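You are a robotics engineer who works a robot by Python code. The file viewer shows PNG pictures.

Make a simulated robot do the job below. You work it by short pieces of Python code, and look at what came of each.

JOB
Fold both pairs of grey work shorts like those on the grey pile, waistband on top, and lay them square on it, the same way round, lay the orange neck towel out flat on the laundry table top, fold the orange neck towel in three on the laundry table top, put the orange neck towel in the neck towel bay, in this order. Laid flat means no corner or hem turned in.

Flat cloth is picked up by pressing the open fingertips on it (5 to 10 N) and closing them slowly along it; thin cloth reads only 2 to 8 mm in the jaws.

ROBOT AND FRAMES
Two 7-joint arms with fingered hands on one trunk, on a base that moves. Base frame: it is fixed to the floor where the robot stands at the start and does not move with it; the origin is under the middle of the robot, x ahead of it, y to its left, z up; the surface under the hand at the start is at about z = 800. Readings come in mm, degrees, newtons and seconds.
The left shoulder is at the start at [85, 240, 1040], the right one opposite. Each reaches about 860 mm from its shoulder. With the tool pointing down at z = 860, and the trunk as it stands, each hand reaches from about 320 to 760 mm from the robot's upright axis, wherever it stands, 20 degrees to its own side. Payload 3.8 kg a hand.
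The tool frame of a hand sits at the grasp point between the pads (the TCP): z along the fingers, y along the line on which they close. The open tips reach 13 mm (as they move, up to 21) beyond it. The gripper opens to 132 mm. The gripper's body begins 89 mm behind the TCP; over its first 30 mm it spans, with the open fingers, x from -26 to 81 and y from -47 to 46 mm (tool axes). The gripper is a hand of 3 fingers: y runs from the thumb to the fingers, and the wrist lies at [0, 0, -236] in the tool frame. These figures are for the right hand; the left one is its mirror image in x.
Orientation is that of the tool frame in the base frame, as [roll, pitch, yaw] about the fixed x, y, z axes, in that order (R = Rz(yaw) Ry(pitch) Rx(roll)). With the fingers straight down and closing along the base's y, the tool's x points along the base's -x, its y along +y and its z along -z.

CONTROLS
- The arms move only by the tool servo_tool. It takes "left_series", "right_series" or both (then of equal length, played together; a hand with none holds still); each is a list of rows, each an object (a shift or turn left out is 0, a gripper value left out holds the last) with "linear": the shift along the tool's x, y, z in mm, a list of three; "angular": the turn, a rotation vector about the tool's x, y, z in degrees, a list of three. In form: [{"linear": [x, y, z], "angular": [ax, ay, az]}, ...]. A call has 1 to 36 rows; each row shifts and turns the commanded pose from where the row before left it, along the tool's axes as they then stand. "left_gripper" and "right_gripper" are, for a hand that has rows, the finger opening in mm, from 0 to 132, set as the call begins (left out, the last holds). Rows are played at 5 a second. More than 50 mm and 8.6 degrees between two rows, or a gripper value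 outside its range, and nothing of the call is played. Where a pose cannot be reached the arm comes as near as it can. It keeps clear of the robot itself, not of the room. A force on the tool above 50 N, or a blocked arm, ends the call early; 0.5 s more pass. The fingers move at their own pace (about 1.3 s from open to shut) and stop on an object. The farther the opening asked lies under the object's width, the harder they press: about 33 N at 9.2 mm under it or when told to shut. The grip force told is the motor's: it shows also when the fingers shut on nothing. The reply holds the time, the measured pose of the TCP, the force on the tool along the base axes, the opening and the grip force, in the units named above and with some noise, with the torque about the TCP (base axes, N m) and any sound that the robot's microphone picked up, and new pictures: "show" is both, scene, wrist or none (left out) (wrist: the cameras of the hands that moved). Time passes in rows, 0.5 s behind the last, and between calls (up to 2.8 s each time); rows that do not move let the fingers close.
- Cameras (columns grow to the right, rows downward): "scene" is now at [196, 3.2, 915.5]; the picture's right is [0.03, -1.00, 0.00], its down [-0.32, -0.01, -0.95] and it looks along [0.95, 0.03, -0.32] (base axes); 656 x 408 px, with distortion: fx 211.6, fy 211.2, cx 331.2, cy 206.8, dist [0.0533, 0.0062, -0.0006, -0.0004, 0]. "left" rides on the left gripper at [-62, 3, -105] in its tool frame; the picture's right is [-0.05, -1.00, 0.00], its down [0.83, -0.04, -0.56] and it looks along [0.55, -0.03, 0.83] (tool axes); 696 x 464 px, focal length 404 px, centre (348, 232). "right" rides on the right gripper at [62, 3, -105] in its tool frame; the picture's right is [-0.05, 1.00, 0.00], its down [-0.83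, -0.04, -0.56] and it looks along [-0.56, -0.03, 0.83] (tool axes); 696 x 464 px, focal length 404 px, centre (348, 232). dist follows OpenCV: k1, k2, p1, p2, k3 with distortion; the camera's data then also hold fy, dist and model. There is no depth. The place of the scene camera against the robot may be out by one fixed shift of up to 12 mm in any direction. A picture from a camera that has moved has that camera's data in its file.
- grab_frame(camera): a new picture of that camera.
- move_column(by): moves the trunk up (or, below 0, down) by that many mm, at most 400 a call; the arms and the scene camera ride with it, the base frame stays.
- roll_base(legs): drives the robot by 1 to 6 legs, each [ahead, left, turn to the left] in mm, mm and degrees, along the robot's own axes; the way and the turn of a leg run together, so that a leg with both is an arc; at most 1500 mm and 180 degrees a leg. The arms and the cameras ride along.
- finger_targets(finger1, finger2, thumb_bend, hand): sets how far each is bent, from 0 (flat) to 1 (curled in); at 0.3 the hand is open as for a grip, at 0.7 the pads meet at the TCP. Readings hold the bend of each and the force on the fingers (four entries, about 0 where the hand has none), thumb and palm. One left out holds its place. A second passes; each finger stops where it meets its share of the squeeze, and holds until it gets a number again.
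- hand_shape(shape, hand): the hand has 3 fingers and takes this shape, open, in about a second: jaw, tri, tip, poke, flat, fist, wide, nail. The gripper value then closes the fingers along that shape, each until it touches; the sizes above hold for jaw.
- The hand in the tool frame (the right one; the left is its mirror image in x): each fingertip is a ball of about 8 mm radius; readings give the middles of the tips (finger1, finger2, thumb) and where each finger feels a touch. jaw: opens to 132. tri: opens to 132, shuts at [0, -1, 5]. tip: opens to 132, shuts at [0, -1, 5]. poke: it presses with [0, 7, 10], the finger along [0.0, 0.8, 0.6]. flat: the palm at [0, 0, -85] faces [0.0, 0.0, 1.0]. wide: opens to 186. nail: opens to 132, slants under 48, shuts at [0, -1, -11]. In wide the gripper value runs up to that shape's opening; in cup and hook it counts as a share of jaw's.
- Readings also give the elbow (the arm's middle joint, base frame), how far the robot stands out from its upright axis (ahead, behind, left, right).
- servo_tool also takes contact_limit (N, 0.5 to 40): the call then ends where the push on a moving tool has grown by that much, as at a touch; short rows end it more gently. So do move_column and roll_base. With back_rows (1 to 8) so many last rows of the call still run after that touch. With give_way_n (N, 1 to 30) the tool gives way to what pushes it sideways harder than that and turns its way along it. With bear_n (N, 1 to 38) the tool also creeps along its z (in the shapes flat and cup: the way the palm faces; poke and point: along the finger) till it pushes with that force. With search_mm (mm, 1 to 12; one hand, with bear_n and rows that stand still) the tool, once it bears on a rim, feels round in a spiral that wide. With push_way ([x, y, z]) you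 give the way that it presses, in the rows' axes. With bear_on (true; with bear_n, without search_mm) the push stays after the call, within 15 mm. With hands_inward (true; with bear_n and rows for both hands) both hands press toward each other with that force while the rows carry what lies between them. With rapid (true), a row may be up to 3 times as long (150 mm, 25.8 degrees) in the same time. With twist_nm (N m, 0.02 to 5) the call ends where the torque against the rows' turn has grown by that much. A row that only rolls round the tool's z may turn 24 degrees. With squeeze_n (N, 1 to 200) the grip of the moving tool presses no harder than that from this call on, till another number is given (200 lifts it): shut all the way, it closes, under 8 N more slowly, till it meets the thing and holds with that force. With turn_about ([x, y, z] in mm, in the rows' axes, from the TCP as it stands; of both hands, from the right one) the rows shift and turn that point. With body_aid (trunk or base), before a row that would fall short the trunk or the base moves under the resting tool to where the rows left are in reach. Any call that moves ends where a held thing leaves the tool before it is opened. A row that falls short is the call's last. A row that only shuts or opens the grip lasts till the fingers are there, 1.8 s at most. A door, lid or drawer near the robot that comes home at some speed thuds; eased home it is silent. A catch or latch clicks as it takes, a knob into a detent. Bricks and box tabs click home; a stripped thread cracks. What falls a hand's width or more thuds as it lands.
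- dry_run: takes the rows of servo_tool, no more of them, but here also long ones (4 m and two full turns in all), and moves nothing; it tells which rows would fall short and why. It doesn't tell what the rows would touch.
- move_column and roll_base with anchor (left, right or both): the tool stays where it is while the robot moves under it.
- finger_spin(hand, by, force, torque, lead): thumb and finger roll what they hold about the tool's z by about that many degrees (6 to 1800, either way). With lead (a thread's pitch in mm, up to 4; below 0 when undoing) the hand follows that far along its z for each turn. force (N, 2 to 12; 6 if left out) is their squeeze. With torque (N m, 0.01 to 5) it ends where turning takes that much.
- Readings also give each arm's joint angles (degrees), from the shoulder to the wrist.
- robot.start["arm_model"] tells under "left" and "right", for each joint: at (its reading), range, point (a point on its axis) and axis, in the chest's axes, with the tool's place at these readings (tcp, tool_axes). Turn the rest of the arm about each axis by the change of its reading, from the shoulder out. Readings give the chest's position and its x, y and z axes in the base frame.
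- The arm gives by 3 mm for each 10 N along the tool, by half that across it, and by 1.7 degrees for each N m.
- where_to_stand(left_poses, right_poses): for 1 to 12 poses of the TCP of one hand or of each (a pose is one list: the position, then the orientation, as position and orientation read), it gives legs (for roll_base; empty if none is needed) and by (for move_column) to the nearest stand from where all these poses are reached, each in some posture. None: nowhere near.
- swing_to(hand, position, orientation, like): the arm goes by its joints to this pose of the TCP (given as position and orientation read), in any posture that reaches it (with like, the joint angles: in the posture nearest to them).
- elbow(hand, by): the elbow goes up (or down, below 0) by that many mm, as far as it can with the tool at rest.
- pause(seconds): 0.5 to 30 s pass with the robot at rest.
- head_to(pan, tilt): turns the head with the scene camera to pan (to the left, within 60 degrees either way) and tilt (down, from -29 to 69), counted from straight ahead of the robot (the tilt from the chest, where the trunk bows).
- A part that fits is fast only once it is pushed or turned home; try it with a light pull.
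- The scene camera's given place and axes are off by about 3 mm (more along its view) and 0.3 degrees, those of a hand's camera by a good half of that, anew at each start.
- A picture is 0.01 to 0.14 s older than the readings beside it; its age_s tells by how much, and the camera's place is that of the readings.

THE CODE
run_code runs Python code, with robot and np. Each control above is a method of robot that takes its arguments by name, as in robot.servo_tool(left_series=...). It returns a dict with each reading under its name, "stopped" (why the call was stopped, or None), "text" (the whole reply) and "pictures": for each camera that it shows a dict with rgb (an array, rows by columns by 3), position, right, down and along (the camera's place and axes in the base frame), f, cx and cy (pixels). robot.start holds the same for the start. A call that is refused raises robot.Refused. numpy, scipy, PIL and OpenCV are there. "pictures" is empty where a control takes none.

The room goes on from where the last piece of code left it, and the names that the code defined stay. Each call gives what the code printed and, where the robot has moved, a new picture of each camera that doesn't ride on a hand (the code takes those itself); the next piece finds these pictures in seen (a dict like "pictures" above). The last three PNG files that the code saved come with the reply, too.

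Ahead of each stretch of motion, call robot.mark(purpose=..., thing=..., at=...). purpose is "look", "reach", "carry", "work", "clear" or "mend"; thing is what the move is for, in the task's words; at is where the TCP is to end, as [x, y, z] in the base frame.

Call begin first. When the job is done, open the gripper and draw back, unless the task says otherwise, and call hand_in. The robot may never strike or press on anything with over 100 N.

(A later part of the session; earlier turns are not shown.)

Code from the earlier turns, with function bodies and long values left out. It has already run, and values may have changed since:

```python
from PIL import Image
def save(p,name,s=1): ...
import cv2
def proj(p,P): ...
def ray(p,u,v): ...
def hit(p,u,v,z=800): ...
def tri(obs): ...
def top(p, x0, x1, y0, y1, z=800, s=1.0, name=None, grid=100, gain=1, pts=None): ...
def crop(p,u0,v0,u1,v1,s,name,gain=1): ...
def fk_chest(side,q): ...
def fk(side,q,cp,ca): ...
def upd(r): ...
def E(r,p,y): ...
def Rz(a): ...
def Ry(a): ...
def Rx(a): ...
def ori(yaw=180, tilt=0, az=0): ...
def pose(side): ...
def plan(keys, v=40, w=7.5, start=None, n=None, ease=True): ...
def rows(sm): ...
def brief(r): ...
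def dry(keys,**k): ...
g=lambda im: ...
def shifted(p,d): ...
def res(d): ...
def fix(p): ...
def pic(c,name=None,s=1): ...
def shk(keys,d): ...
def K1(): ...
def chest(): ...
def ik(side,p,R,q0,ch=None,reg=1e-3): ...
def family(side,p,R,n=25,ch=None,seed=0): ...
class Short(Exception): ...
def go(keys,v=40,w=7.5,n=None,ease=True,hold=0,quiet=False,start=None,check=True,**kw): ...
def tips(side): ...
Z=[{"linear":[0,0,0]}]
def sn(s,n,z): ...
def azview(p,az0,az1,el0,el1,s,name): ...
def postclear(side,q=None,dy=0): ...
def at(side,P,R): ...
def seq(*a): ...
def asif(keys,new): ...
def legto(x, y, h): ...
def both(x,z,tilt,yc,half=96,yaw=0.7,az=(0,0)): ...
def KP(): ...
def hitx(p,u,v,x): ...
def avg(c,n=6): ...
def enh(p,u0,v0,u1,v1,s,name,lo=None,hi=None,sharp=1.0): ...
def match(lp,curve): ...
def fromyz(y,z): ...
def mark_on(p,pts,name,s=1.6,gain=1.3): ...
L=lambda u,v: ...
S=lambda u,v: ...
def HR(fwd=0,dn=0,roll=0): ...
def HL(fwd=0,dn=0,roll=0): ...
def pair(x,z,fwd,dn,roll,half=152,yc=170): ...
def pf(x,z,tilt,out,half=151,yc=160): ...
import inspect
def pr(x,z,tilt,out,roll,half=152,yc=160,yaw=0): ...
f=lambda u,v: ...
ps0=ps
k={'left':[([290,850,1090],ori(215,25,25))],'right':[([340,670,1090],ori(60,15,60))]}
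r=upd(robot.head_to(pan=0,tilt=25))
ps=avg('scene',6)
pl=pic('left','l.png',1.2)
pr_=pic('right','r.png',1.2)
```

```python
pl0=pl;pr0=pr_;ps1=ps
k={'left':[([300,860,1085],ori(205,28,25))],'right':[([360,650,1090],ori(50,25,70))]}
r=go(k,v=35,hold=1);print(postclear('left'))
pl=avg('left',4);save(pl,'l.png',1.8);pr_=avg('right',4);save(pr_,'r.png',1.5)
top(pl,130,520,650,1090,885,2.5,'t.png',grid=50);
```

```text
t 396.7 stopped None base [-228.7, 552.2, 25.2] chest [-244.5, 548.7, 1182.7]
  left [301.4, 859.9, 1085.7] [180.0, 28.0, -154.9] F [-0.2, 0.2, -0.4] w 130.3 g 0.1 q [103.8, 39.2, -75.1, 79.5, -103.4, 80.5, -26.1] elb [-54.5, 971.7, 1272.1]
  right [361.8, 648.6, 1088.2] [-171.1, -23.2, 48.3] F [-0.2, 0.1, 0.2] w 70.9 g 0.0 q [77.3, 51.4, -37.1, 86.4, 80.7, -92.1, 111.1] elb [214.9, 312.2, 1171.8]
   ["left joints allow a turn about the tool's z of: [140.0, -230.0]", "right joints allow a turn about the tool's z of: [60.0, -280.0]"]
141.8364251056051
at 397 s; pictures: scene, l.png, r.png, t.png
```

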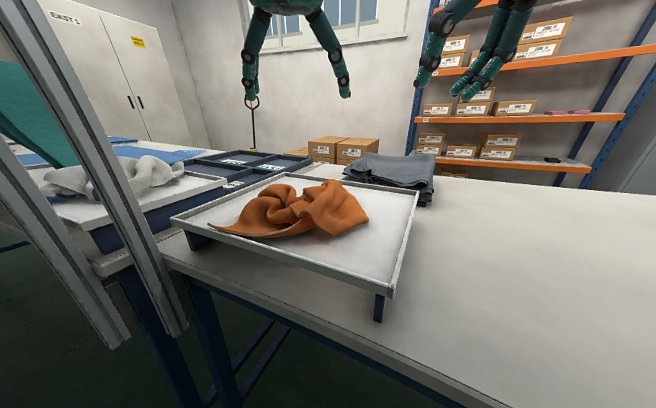

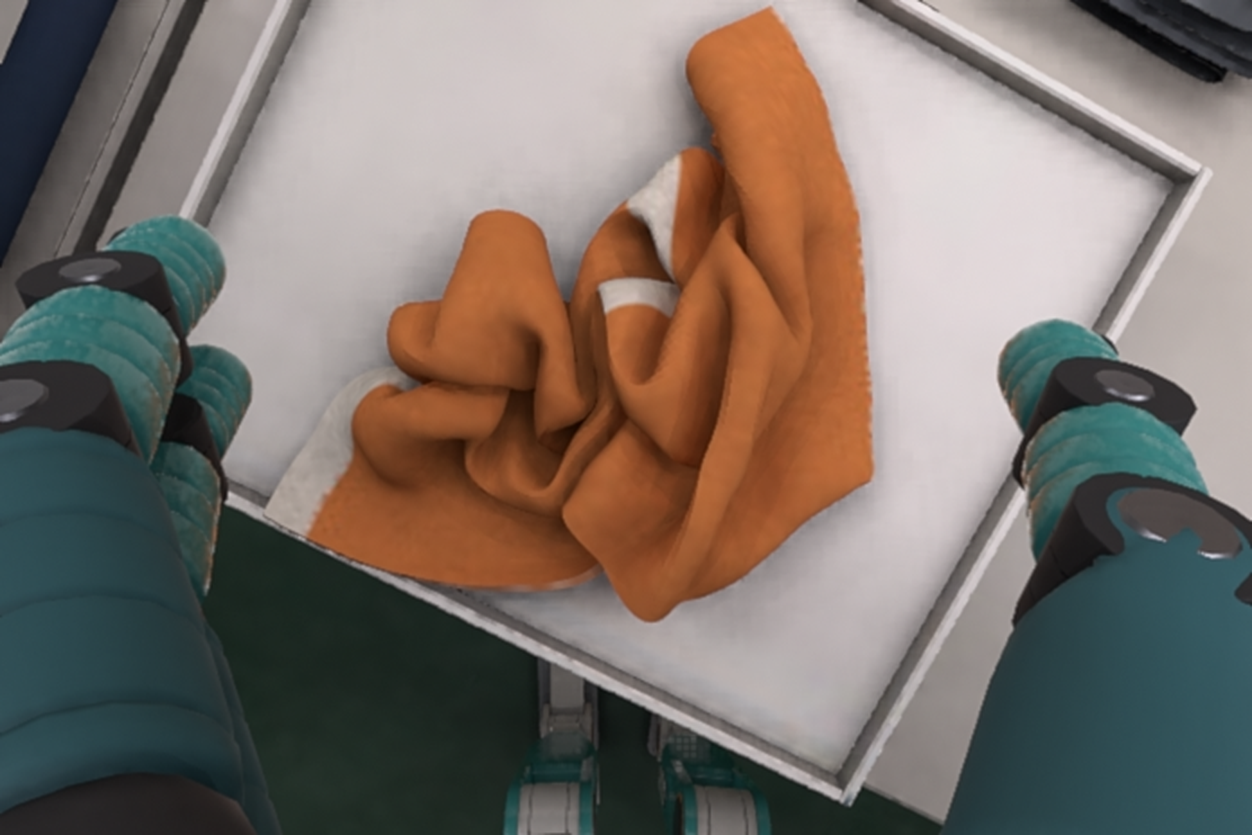

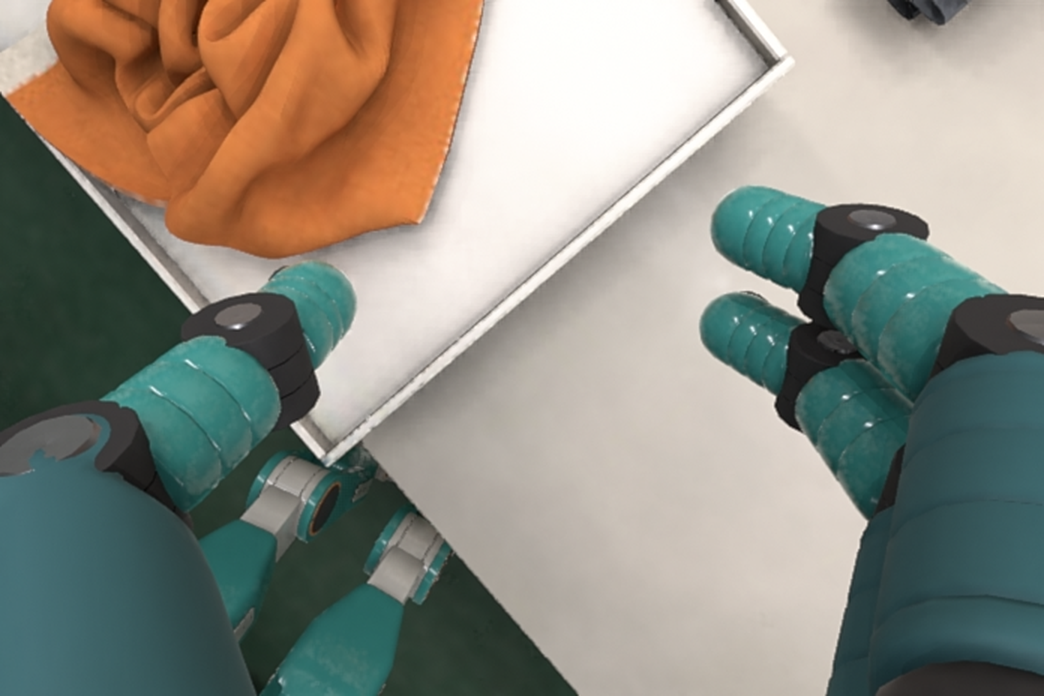

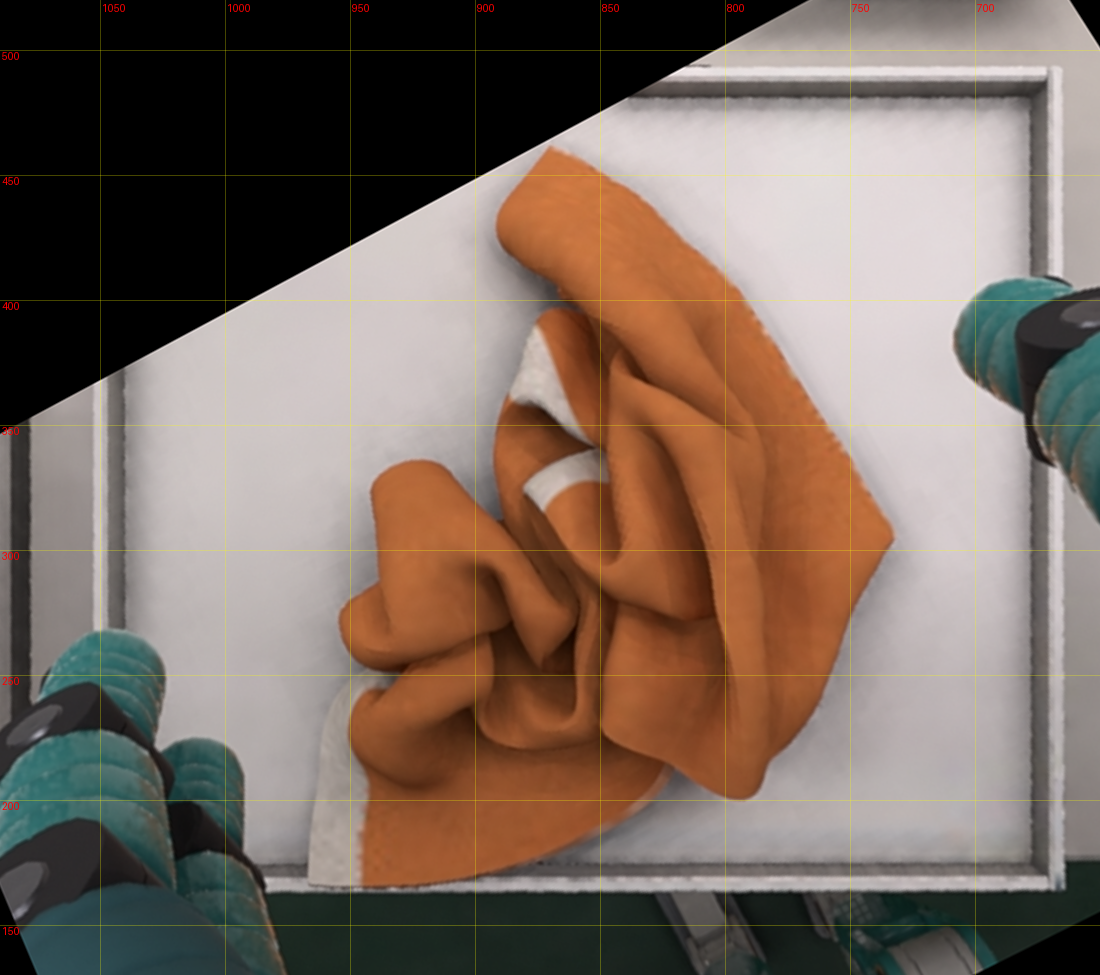

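```python
L=lambda u,v:(pl,u/1.8,v/1.8)
print('C',tri([L(265,513),(ps1,416/2,448/2)]))
print('C band/long',tri([L(306,538),(pr_,5/1.5,93/1.5),(ps0,443/2,381/2)]))
print('E',tri([L(598,286),(pl0,405/1.2,433/1.2),(pr0,57/1.2,14/1.2)]))
print('E2',tri([L(606,313),(pl0,411/1.2,449/1.2)]))
print('F',tri([L(626,206),(pl0,414/1.2,391/1.2)]),tri([L(680,155),(pl0,436/1.2,363/1.2)]))
print('A',tri([L(872,480),(pr_,421/1.5,223/1.5),(ps0,803/2,507/2),(ps1,738/2,441/2)]))
print('D',tri([L(772,8),(pl0,465/1.2,298/1.2)]))
print('rim near right',tri([L(850,803),(pr_,327/1.5,466/1.5),(ps1,785/2,578/2)]))
print('floor corner',tri([L(1173,185),(pl0,648/1.2,356/1.2)]))
def big(p,u0,v0,u1,v1,s,name):
    a=p['rgb'][v0:v1,u0:u1].astype(np.float32);a=cv2.resize(a,None,fx=s,fy=s,interpolation=cv2.INTER_CUBIC)
    a=a+1.0*(a-cv2.GaussianBlur(a,(0,0),s*3));Image.fromarray(np.clip(a*1.25,0,255).astype(np.uint8)).save(name)
big(pl,290,60,460,270,5,'a.png');big(pl0,300,280,440,420,7,'b.png');big(ps1,200,170,380,245,7,'c.png')
```

```text
C (array([164.2043182 , 968.57106964, 881.30867295]), [array([-2.6,  0.9]), array([1.3, 0.3])])
C band/long (array([163.2462753 , 946.89113003, 882.76764669]), [array([-2. ,  0.5]), array([-0.3,  1.5]), array([1.6, 0.2])])
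E (array([320.51174659, 879.60963262, 896.54234539]), [array([-1.1,  4.1]), array([-0.5,  2.7]), array([ 4.5, -5.3])])
E2 (array([314.05661608, 871.9624363 , 915.60403659]), [array([-0.7,  0.3]), array([ 0.5, -0.4])])
F (array([360.92548814, 885.40708496, 884.0545378 ]), [array([ 0.9, -0.4]), array([-0.5,  0.3])]) (array([394.18101289, 874.55840481, 873.09158969]), [array([ 1.7, -0.6]), array([-1.1,  0.4])])
A (array([304.16171327, 728.07886868, 874.04025579]), [array([-1.4,  0.5]), array([-2. , -2.1]), array([0.9, 0.3]), array([1.3, 0.3])])
D (array([468.68425249, 868.97387867, 870.41987629]), [array([ 0.5, -0.2]), array([-0.3,  0. ])])
rim near right (array([158.88443341, 658.79604332, 874.22478178]), [array([-1.8,  1.8]), array([-0.2, -2.9]), array([2.9, 0.1])])
floor corner (array([481.9792044 , 674.848804  , 881.50847721]), [array([1.5, 0.7]), array([-1. , -0.5])])
at 397 s; pictures: a.png, b.png, c.png
```

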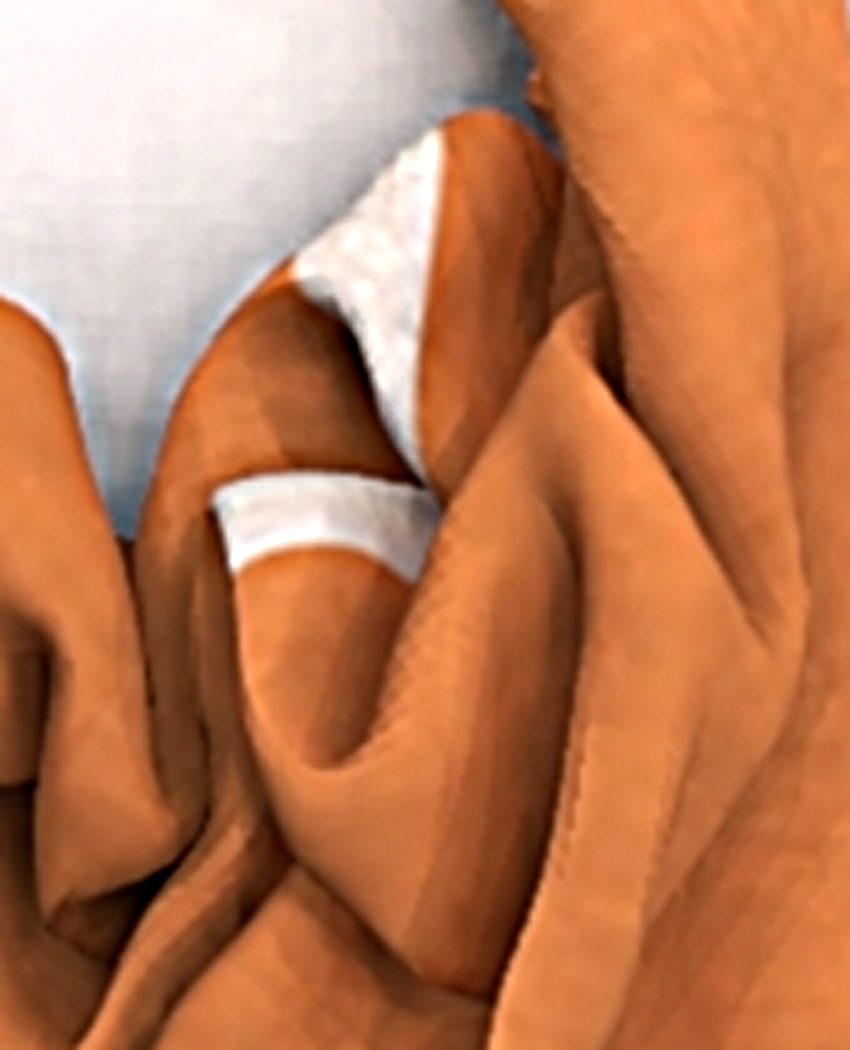

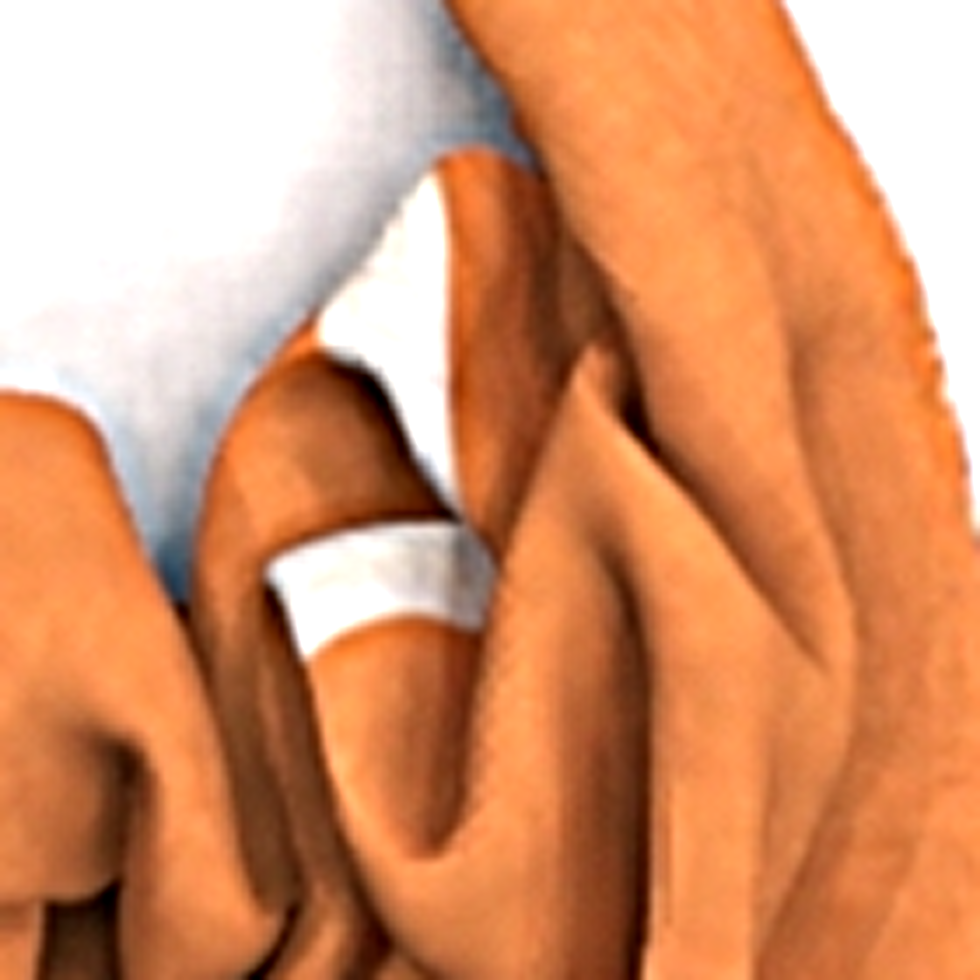

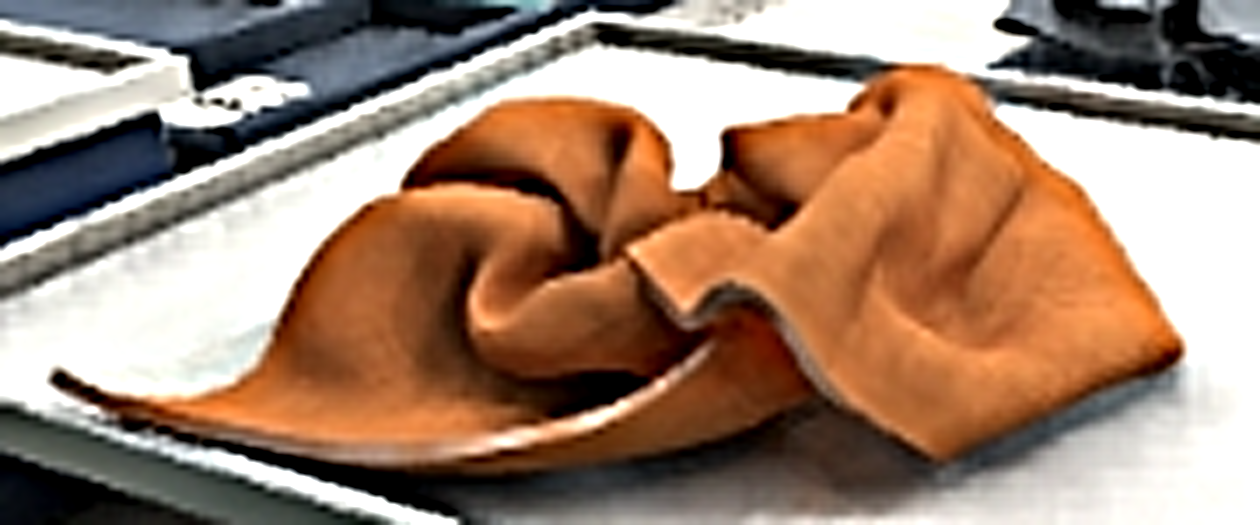

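```python
for nm,q in [('E',L(598,286)),('E2',L(606,313)),('band in',L(672,283)),('ridge',L(640,385)),('valley',L(600,400))]:
    print(nm,[(z,hit(*q,z).round()[:2].tolist(),((proj(ps1,hit(*q,z))-[200,170])*7).round().tolist(),(proj(ps0,hit(*q,z))*2).round().tolist()) for z in (880,895,910,925)])
big(ps0,240,140,430,265,6,'c.png')
print(tri([L(598,286),(ps1,200+722/7,170+140/7)]))
```

```text
E [(880, [325.0, 881.0], [732.0, 209.0], [680.0, 368.0]), (895, [324.0, 880.0], [729.0, 166.0], [680.0, 351.0]), (910, [323.0, 880.0], [727.0, 121.0], [680.0, 334.0]), (925, [322.0, 879.0], [725.0, 75.0], [680.0, 316.0])]
E2 [(880, [316.0, 872.0], [740.0, 224.0], [676.0, 375.0]), (895, [315.0, 872.0], [738.0, 180.0], [676.0, 358.0]), (910, [315.0, 872.0], [735.0, 133.0], [676.0, 340.0]), (925, [314.0, 871.0], [733.0, 85.0], [677.0, 321.0])]
band in [(880, [341.0, 853.0], [837.0, 206.0], [718.0, 378.0]), (895, [339.0, 853.0], [832.0, 163.0], [717.0, 361.0]), (910, [338.0, 854.0], [826.0, 118.0], [717.0, 342.0]), (925, [336.0, 854.0], [820.0, 72.0], [716.0, 323.0])]
ridge [(880, [295.0, 844.0], [787.0, 269.0], [672.0, 400.0]), (895, [295.0, 845.0], [782.0, 219.0], [673.0, 381.0]), (910, [295.0, 846.0], [778.0, 169.0], [673.0, 361.0]), (925, [296.0, 847.0], [774.0, 117.0], [673.0, 340.0])]
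valley [(880, [280.0, 857.0], [722.0, 280.0], [646.0, 397.0]), (895, [281.0, 857.0], [719.0, 230.0], [647.0, 379.0]), (910, [282.0, 858.0], [717.0, 178.0], [647.0, 359.0]), (925, [283.0, 858.0], [715.0, 125.0], [648.0, 338.0])]
(array([322.67400306, 880.65071764, 903.83550667]), [array([-1.2,  0.1]), array([ 0.4, -0. ])])
at 397 s; pictures: c.png
```

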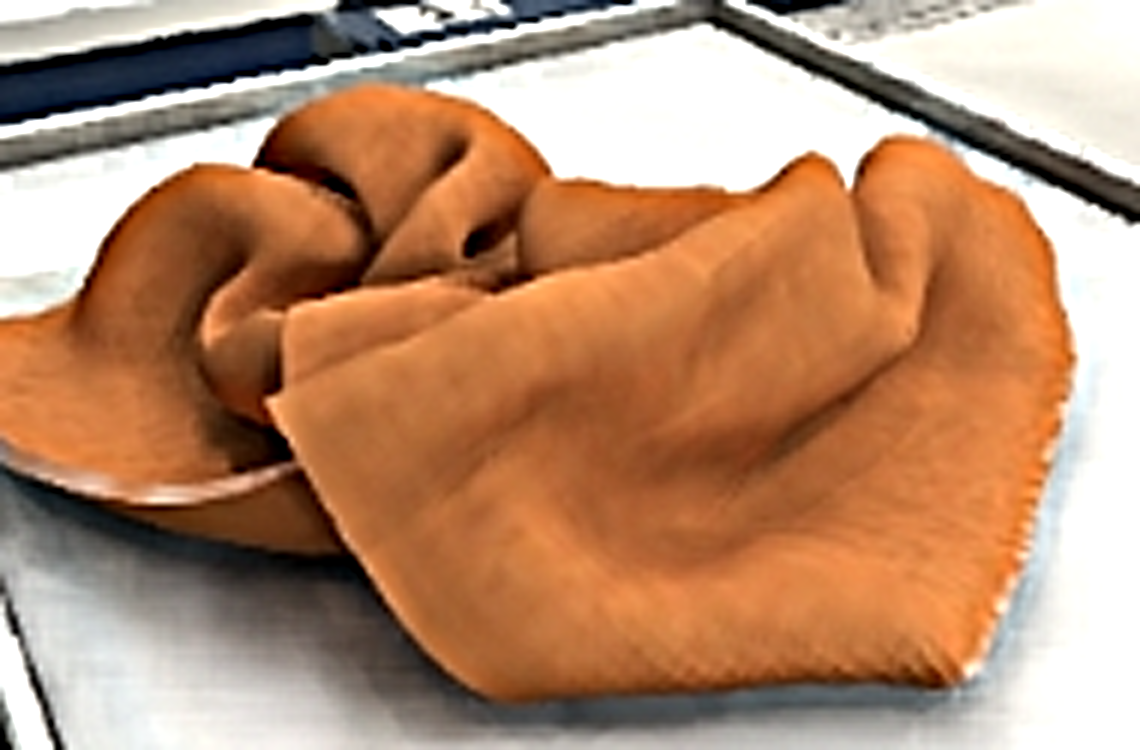

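```python
robot.mark(purpose='reach',thing='corners of the orange neck towel',at=[315,868,900])
r=upd(robot.roll_base(legs=[[28,-10,19.8]],anchor='both'));brief(r);print(postclear('left'))
RC=Rx(2)*ori(180,14,0); RE=ori(123,14,123)
k={'left':[([230,920,1030],ori(190,22,10)),([190,946,935],RC)],'right':[([345,750,1050],ori(90,18,100)),([325,850,965],RE)]}
dry(k)
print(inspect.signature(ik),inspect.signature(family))
```

```text
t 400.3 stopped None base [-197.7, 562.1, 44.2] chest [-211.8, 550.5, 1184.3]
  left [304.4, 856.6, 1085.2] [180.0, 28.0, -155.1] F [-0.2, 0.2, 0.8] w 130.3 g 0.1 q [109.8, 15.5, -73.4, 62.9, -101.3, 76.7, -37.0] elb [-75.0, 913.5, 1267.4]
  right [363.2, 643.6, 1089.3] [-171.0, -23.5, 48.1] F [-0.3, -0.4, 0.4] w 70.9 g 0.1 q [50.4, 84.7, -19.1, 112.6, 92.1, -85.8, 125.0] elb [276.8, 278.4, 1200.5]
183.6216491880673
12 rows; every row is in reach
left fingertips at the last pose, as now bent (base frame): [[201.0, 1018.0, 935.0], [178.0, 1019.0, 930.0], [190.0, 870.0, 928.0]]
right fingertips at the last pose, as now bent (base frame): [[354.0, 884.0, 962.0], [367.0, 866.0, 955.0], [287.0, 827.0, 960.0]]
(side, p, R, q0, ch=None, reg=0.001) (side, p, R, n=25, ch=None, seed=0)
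at 400 s; pictures: scene
```

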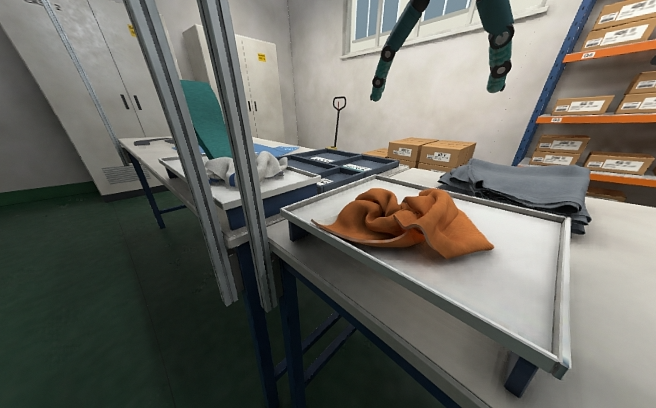

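```python
k={'left':[([230,915,1080],ori(192,22,10)),([185,948,1065],RC),([185,948,1060],RC)],'right':[([350,730,1060],ori(85,18,100)),([335,825,1000],ori(118,14,120)),([322,858,945],RE)]}
r=go(k,v=35,hold=1,left_gripper=50,right_gripper=50);print(postclear('left'),tips('right'))
pr_=avg('right',3);save(pr_,'r.png',1.6);pl1=avg('left',3);save(pl1,'l.png',1.4);ps2=avg('scene',4);big(ps2,300,130,510,270,6,'c.png')
```

```text
t 403.4 stopped None base [-197.7, 562.2, 44.2] chest [-211.8, 550.7, 1184.3]
  left [184.0, 947.0, 1060.2] [178.0, 13.8, 179.7] F [-0.5, 0.0, 0.4] w 50.0 g 0.0 q [101.0, 36.5, -70.4, 78.3, -88.5, 83.8, -70.8] elb [-160.2, 1010.0, 1254.2]
  right [323.6, 859.4, 944.1] [-179.7, -13.9, 122.8] F [0.4, 0.2, 0.7] w 49.6 g 0.0 q [73.7, 40.1, -45.5, 67.8, 79.3, -91.5, 48.4] elb [277.0, 530.5, 1125.9]
   ["left joints allow a turn about the tool's z of: [100.0, -240.0]", "right joints allow a turn about the tool's z of: [120.0, -220.0]"]
108.39803329487466 [[344.  888.3 941.9]
 [355.8 867.5 936. ]
 [294.8 841.8 940. ]]
at 403 s; pictures: scene, r.png, l.png, c.png
```

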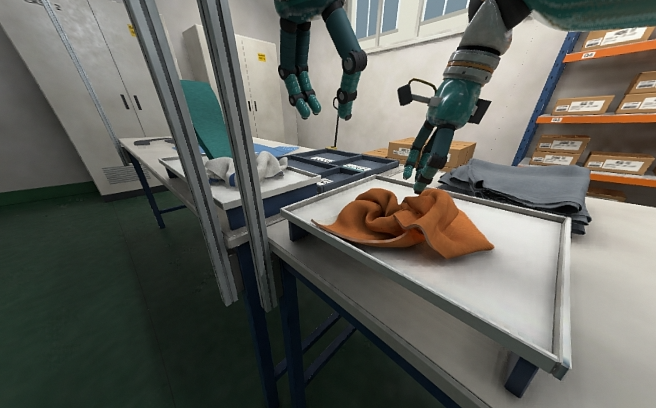

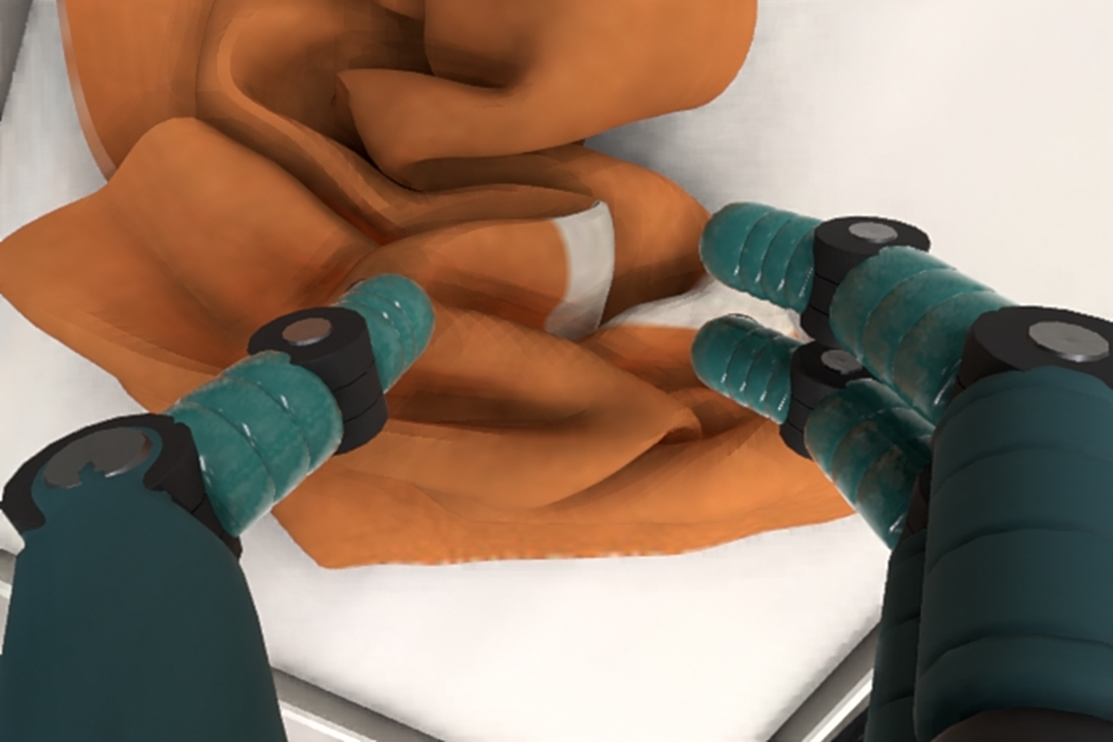

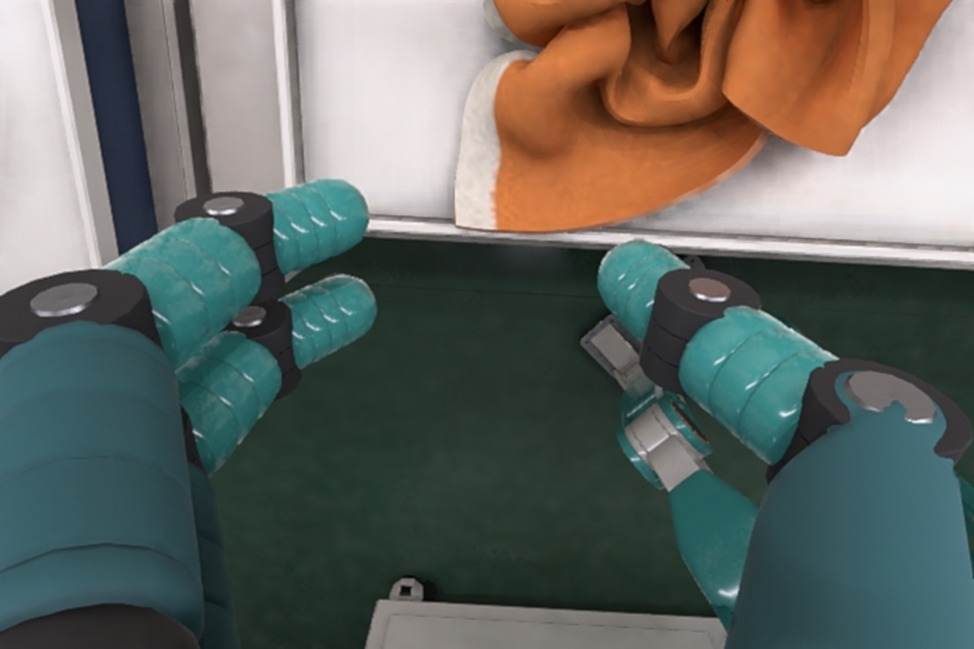

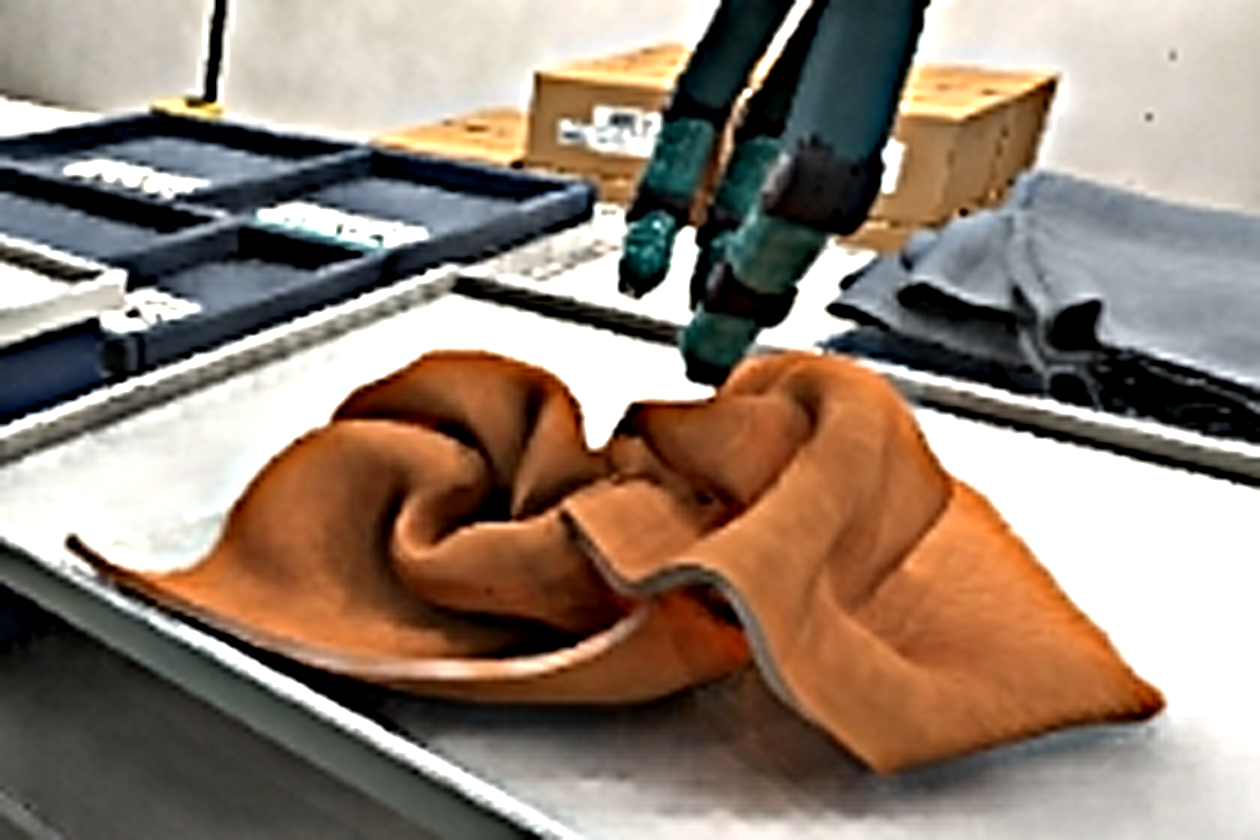

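```python
pr_=avg('right',10);big(pr_,200,70,500,290,4.5,'a.png');ps2=avg('scene',12);big(ps2,370,175,450,235,14,'c.png');pl1=avg('left',6);big(pl1,310,0,680,180,3.5,'b.png')
```

```text
at 403 s; pictures: a.png, c.png, b.png
```

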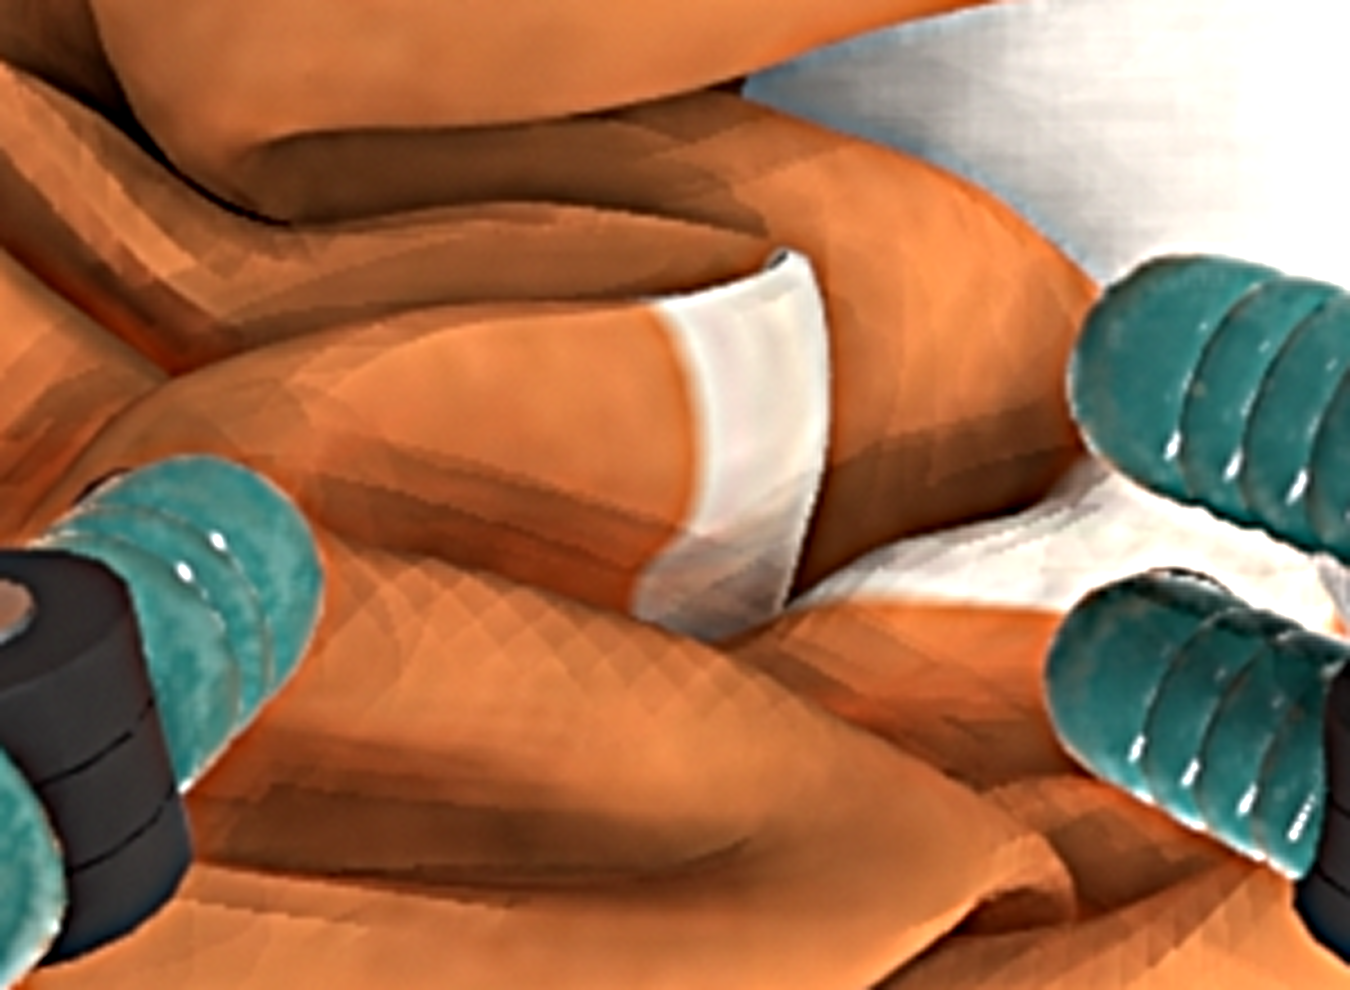

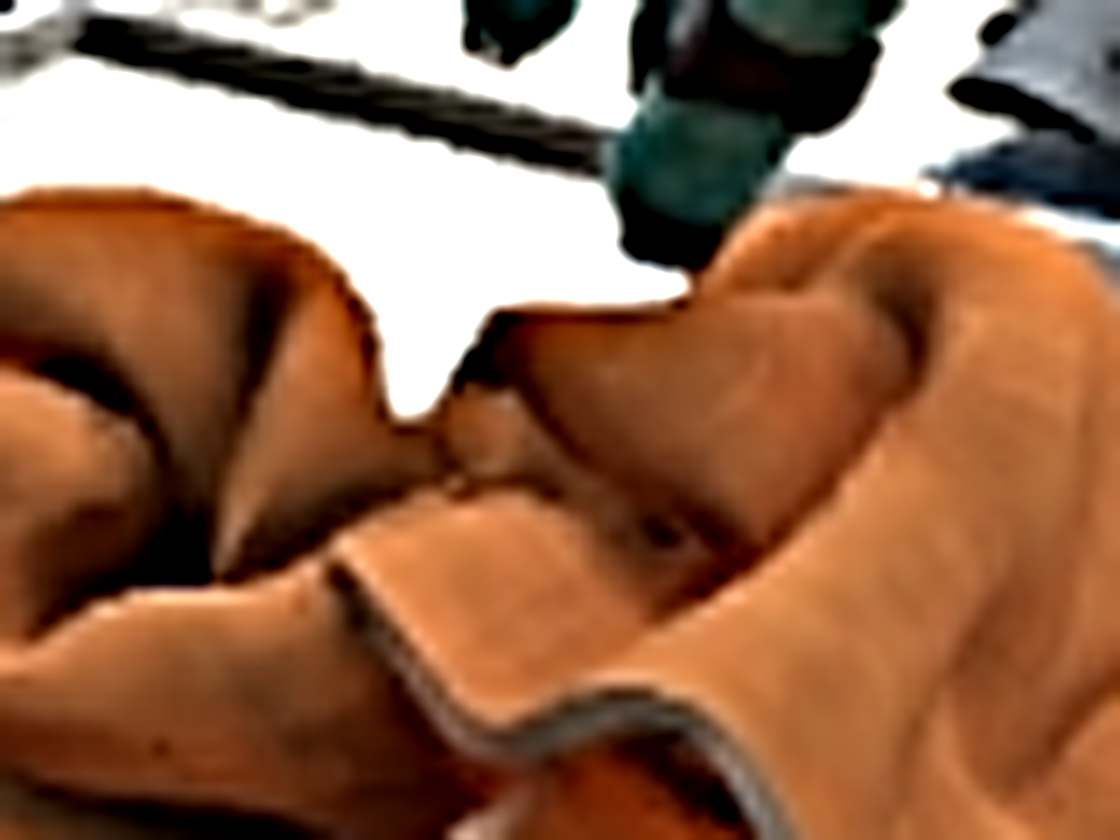

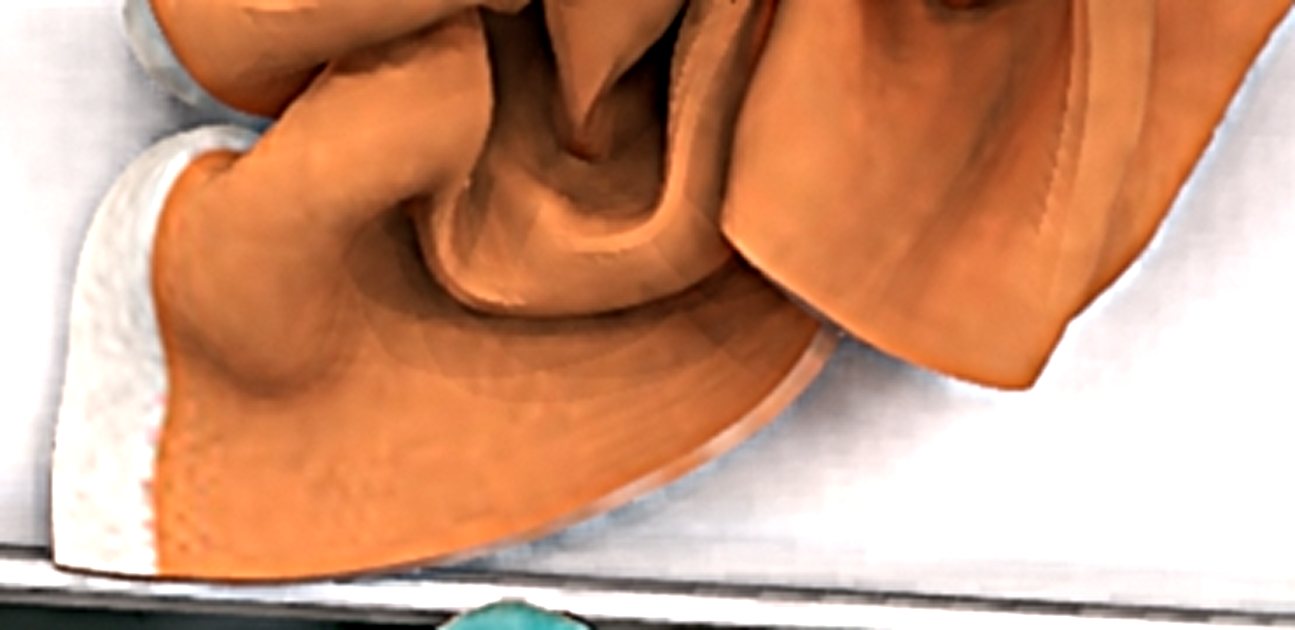

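```python
B=lambda u,v:(pl1,310+u/3.5,v/3.5)
print(tri([B(54,566),(ps2,300+70/6,130+540/6),L(265,513)]))
print([hit(*B(u,v),z).round() for u,v,z in [(54,500,878),(60,400,873),(72,290,870),(100,190,870)]])
RC=Rx(2)*ori(180,12,0)
robot.mark(purpose='reach',thing='corner of the orange neck towel',at=[192,950,884])
k={'left':[([188,949,1000],RC),([191,950,905],RC)],'right':[([345,800,1040],ori(115,18,110)),([390,650,1080],ori(95,25,70))]}
r=go(k,v=30,hold=1,right_gripper=70);print(postclear('left'),tips('left'))
pl2=avg('left',3);save(pl2,'l.png',1.4);ps3=avg('scene',4);big(ps3,280,160,420,260,8,'c.png')
```

```text
(array([164.46634711, 968.07641287, 881.45914028]), [array([-1.6,  0.8]), array([1.5, 0.5]), array([-1.9,  0.9])])
[array([178., 968., 878.]), array([198., 967., 873.]), array([219., 966., 870.]), array([238., 961., 870.])]
t 406.2 stopped None base [-197.7, 562.2, 44.2] chest [-211.9, 550.7, 1184.4]
  left [190.8, 949.6, 905.1] [177.7, 12.1, 179.7] F [-0.8, 0.1, -0.3] w 50.0 g 0.2 q [89.1, 30.3, -77.8, 75.1, -98.2, 72.1, -70.5] elb [-147.7, 1004.3, 1173.9]
  right [388.0, 648.1, 1080.7] [168.4, -22.6, 97.4] F [0.2, 0.7, -0.3] w 69.4 g 0.0 q [51.0, 83.1, -21.1, 107.8, 90.6, -84.7, 75.7] elb [285.4, 281.2, 1188.1]
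   ["left joints allow a turn about the tool's z of: [100.0, -270.0]", "right joints allow a turn about the tool's z of: [90.0, -240.0]"]
104.68932797571176 [[203.5 983.4 903.5]
 [180.4 983.2 898.9]
 [191.9 915.5 899.9]]
at 406 s; pictures: scene, l.png, c.png
```

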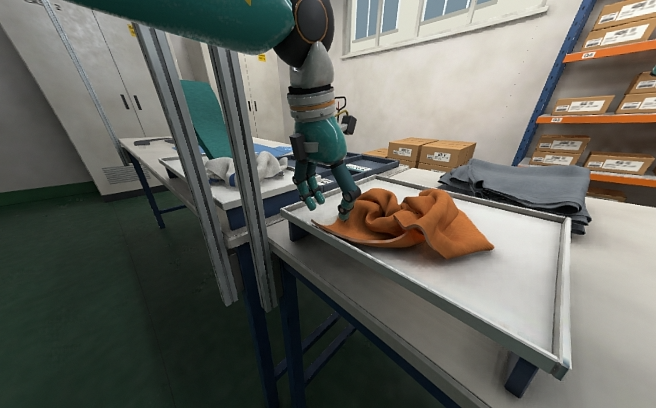

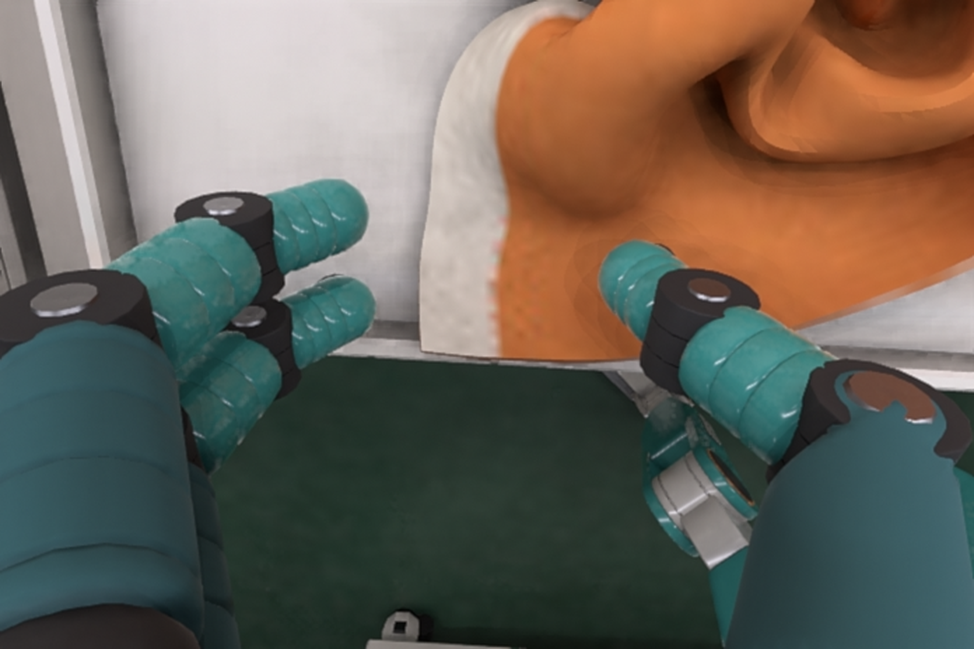

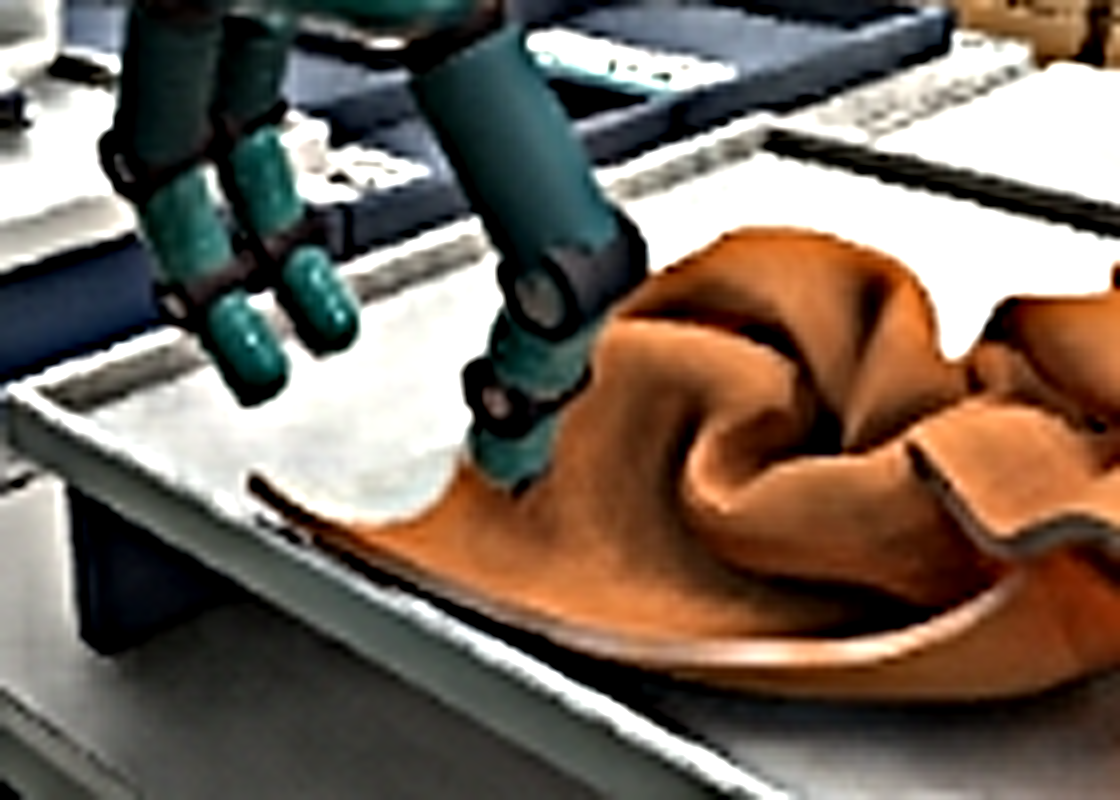

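```python
r=go({'left':[([191,948,868],RC)]},v=5,ease=False,contact_limit=2.5);print(tips('left'))
```

```text
t 408.1 stopped stopped in row 7 (left hand): the force on the tool changed by as much as was asked; the commanded pose now lies on the row's line, as far along as the tool got base [-197.7, 562.1, 44.2] chest [-212.1, 550.5, 1184.4]
  left [192.7, 949.5, 881.9] [178.2, 11.9, 179.2] F [-0.1, -0.6, 1.5] w 49.9 g 0.0 q [87.4, 29.0, -78.5, 73.0, -98.8, 70.4, -72.1] elb [-147.0, 1001.8, 1159.5]
  right [387.9, 648.1, 1080.5] [168.5, -22.5, 97.4] F [0.1, 0.5, 0.3] w 69.4 g 0.1 q [51.1, 83.0, -21.2, 107.7, 90.5, -84.8, 75.6] elb [281.3, 282.3, 1191.2]
   ["left joints allow a turn about the tool's z of: [100.0, -250.0]", "stopped in row 7 (left hand): the force on the tool changed by as much as was asked; the commanded pose now lies on the row's line, as far along as the tool got"]
[[205.7 983.2 880. ]
 [182.7 983.2 875.4]
 [193.5 915.3 877. ]]
at 408 s; pictures: scene
```

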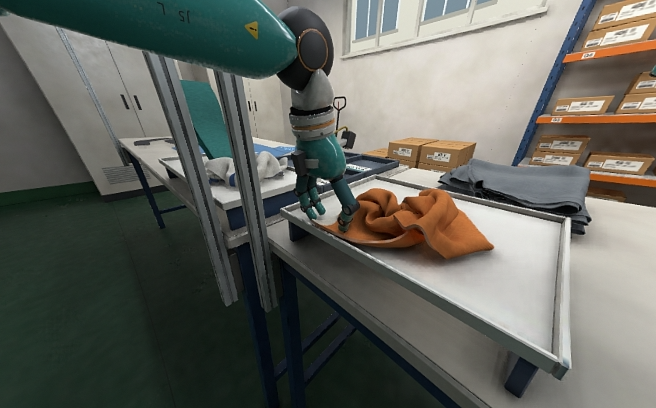

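```python
r=upd(robot.servo_tool(left_series=[{"linear":[0,-8/5,0]}]*5+Z*2,left_gripper=0,bear_n=2,squeeze_n=200));brief(r);print(tips('left'))
a=pose('left')
r=go({'left':[(a[0]+[2,0,4],a[1])]},n=2,hold=2,ease=False,left_gripper=0);print(tips('left'))
pl2=pic('left','l.png',1.4)
```

```text
t 410.0 stopped None base [-197.7, 562.2, 44.2] chest [-212.1, 550.4, 1184.4]
  left [190.9, 941.8, 882.9] [178.0, 11.9, 179.3] F [-0.6, -0.2, 3.8] w 0.2 g 0.0 q [87.5, 28.8, -78.8, 74.2, -99.3, 70.6, -70.6] elb [-143.5, 999.7, 1159.5]
  right [387.9, 648.1, 1080.6] [168.4, -22.5, 97.5] F [0.1, -0.3, 0.6] w 69.4 g 0.1 q [51.1, 83.0, -21.2, 107.7, 90.5, -84.8, 75.6] elb [278.7, 284.9, 1191.6]
   ["left joints allow a turn about the tool's z of: [100.0, -270.0]"]
[[204.1 950.4 879.8]
 [180.7 951.6 874.1]
 [192.2 931.3 877.8]]
t 411.0 stopped None base [-197.7, 562.1, 44.2] chest [-211.9, 550.6, 1184.4]
  left [192.3, 941.7, 887.0] [178.0, 11.9, 179.3] F [0.5, -0.5, 0.8] w 0.0 g 33.2 q [87.9, 28.6, -78.6, 73.8, -99.0, 70.9, -70.8] elb [-144.7, 998.0, 1162.8]
  right [388.0, 648.2, 1080.9] [168.4, -22.5, 97.5] F [-0.7, 0.2, 0.4] w 69.4 g 0.1 q [51.1, 83.0, -21.1, 107.7, 90.5, -84.8, 75.7] elb [283.1, 280.0, 1192.0]
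   ["left joints allow a turn about the tool's z of: [100.0, -270.0]"]
[[205.7 946.3 883.8]
 [181.8 947.8 878.2]
 [192.8 931.8 881.5]]
at 411 s; pictures: scene, l.png
```

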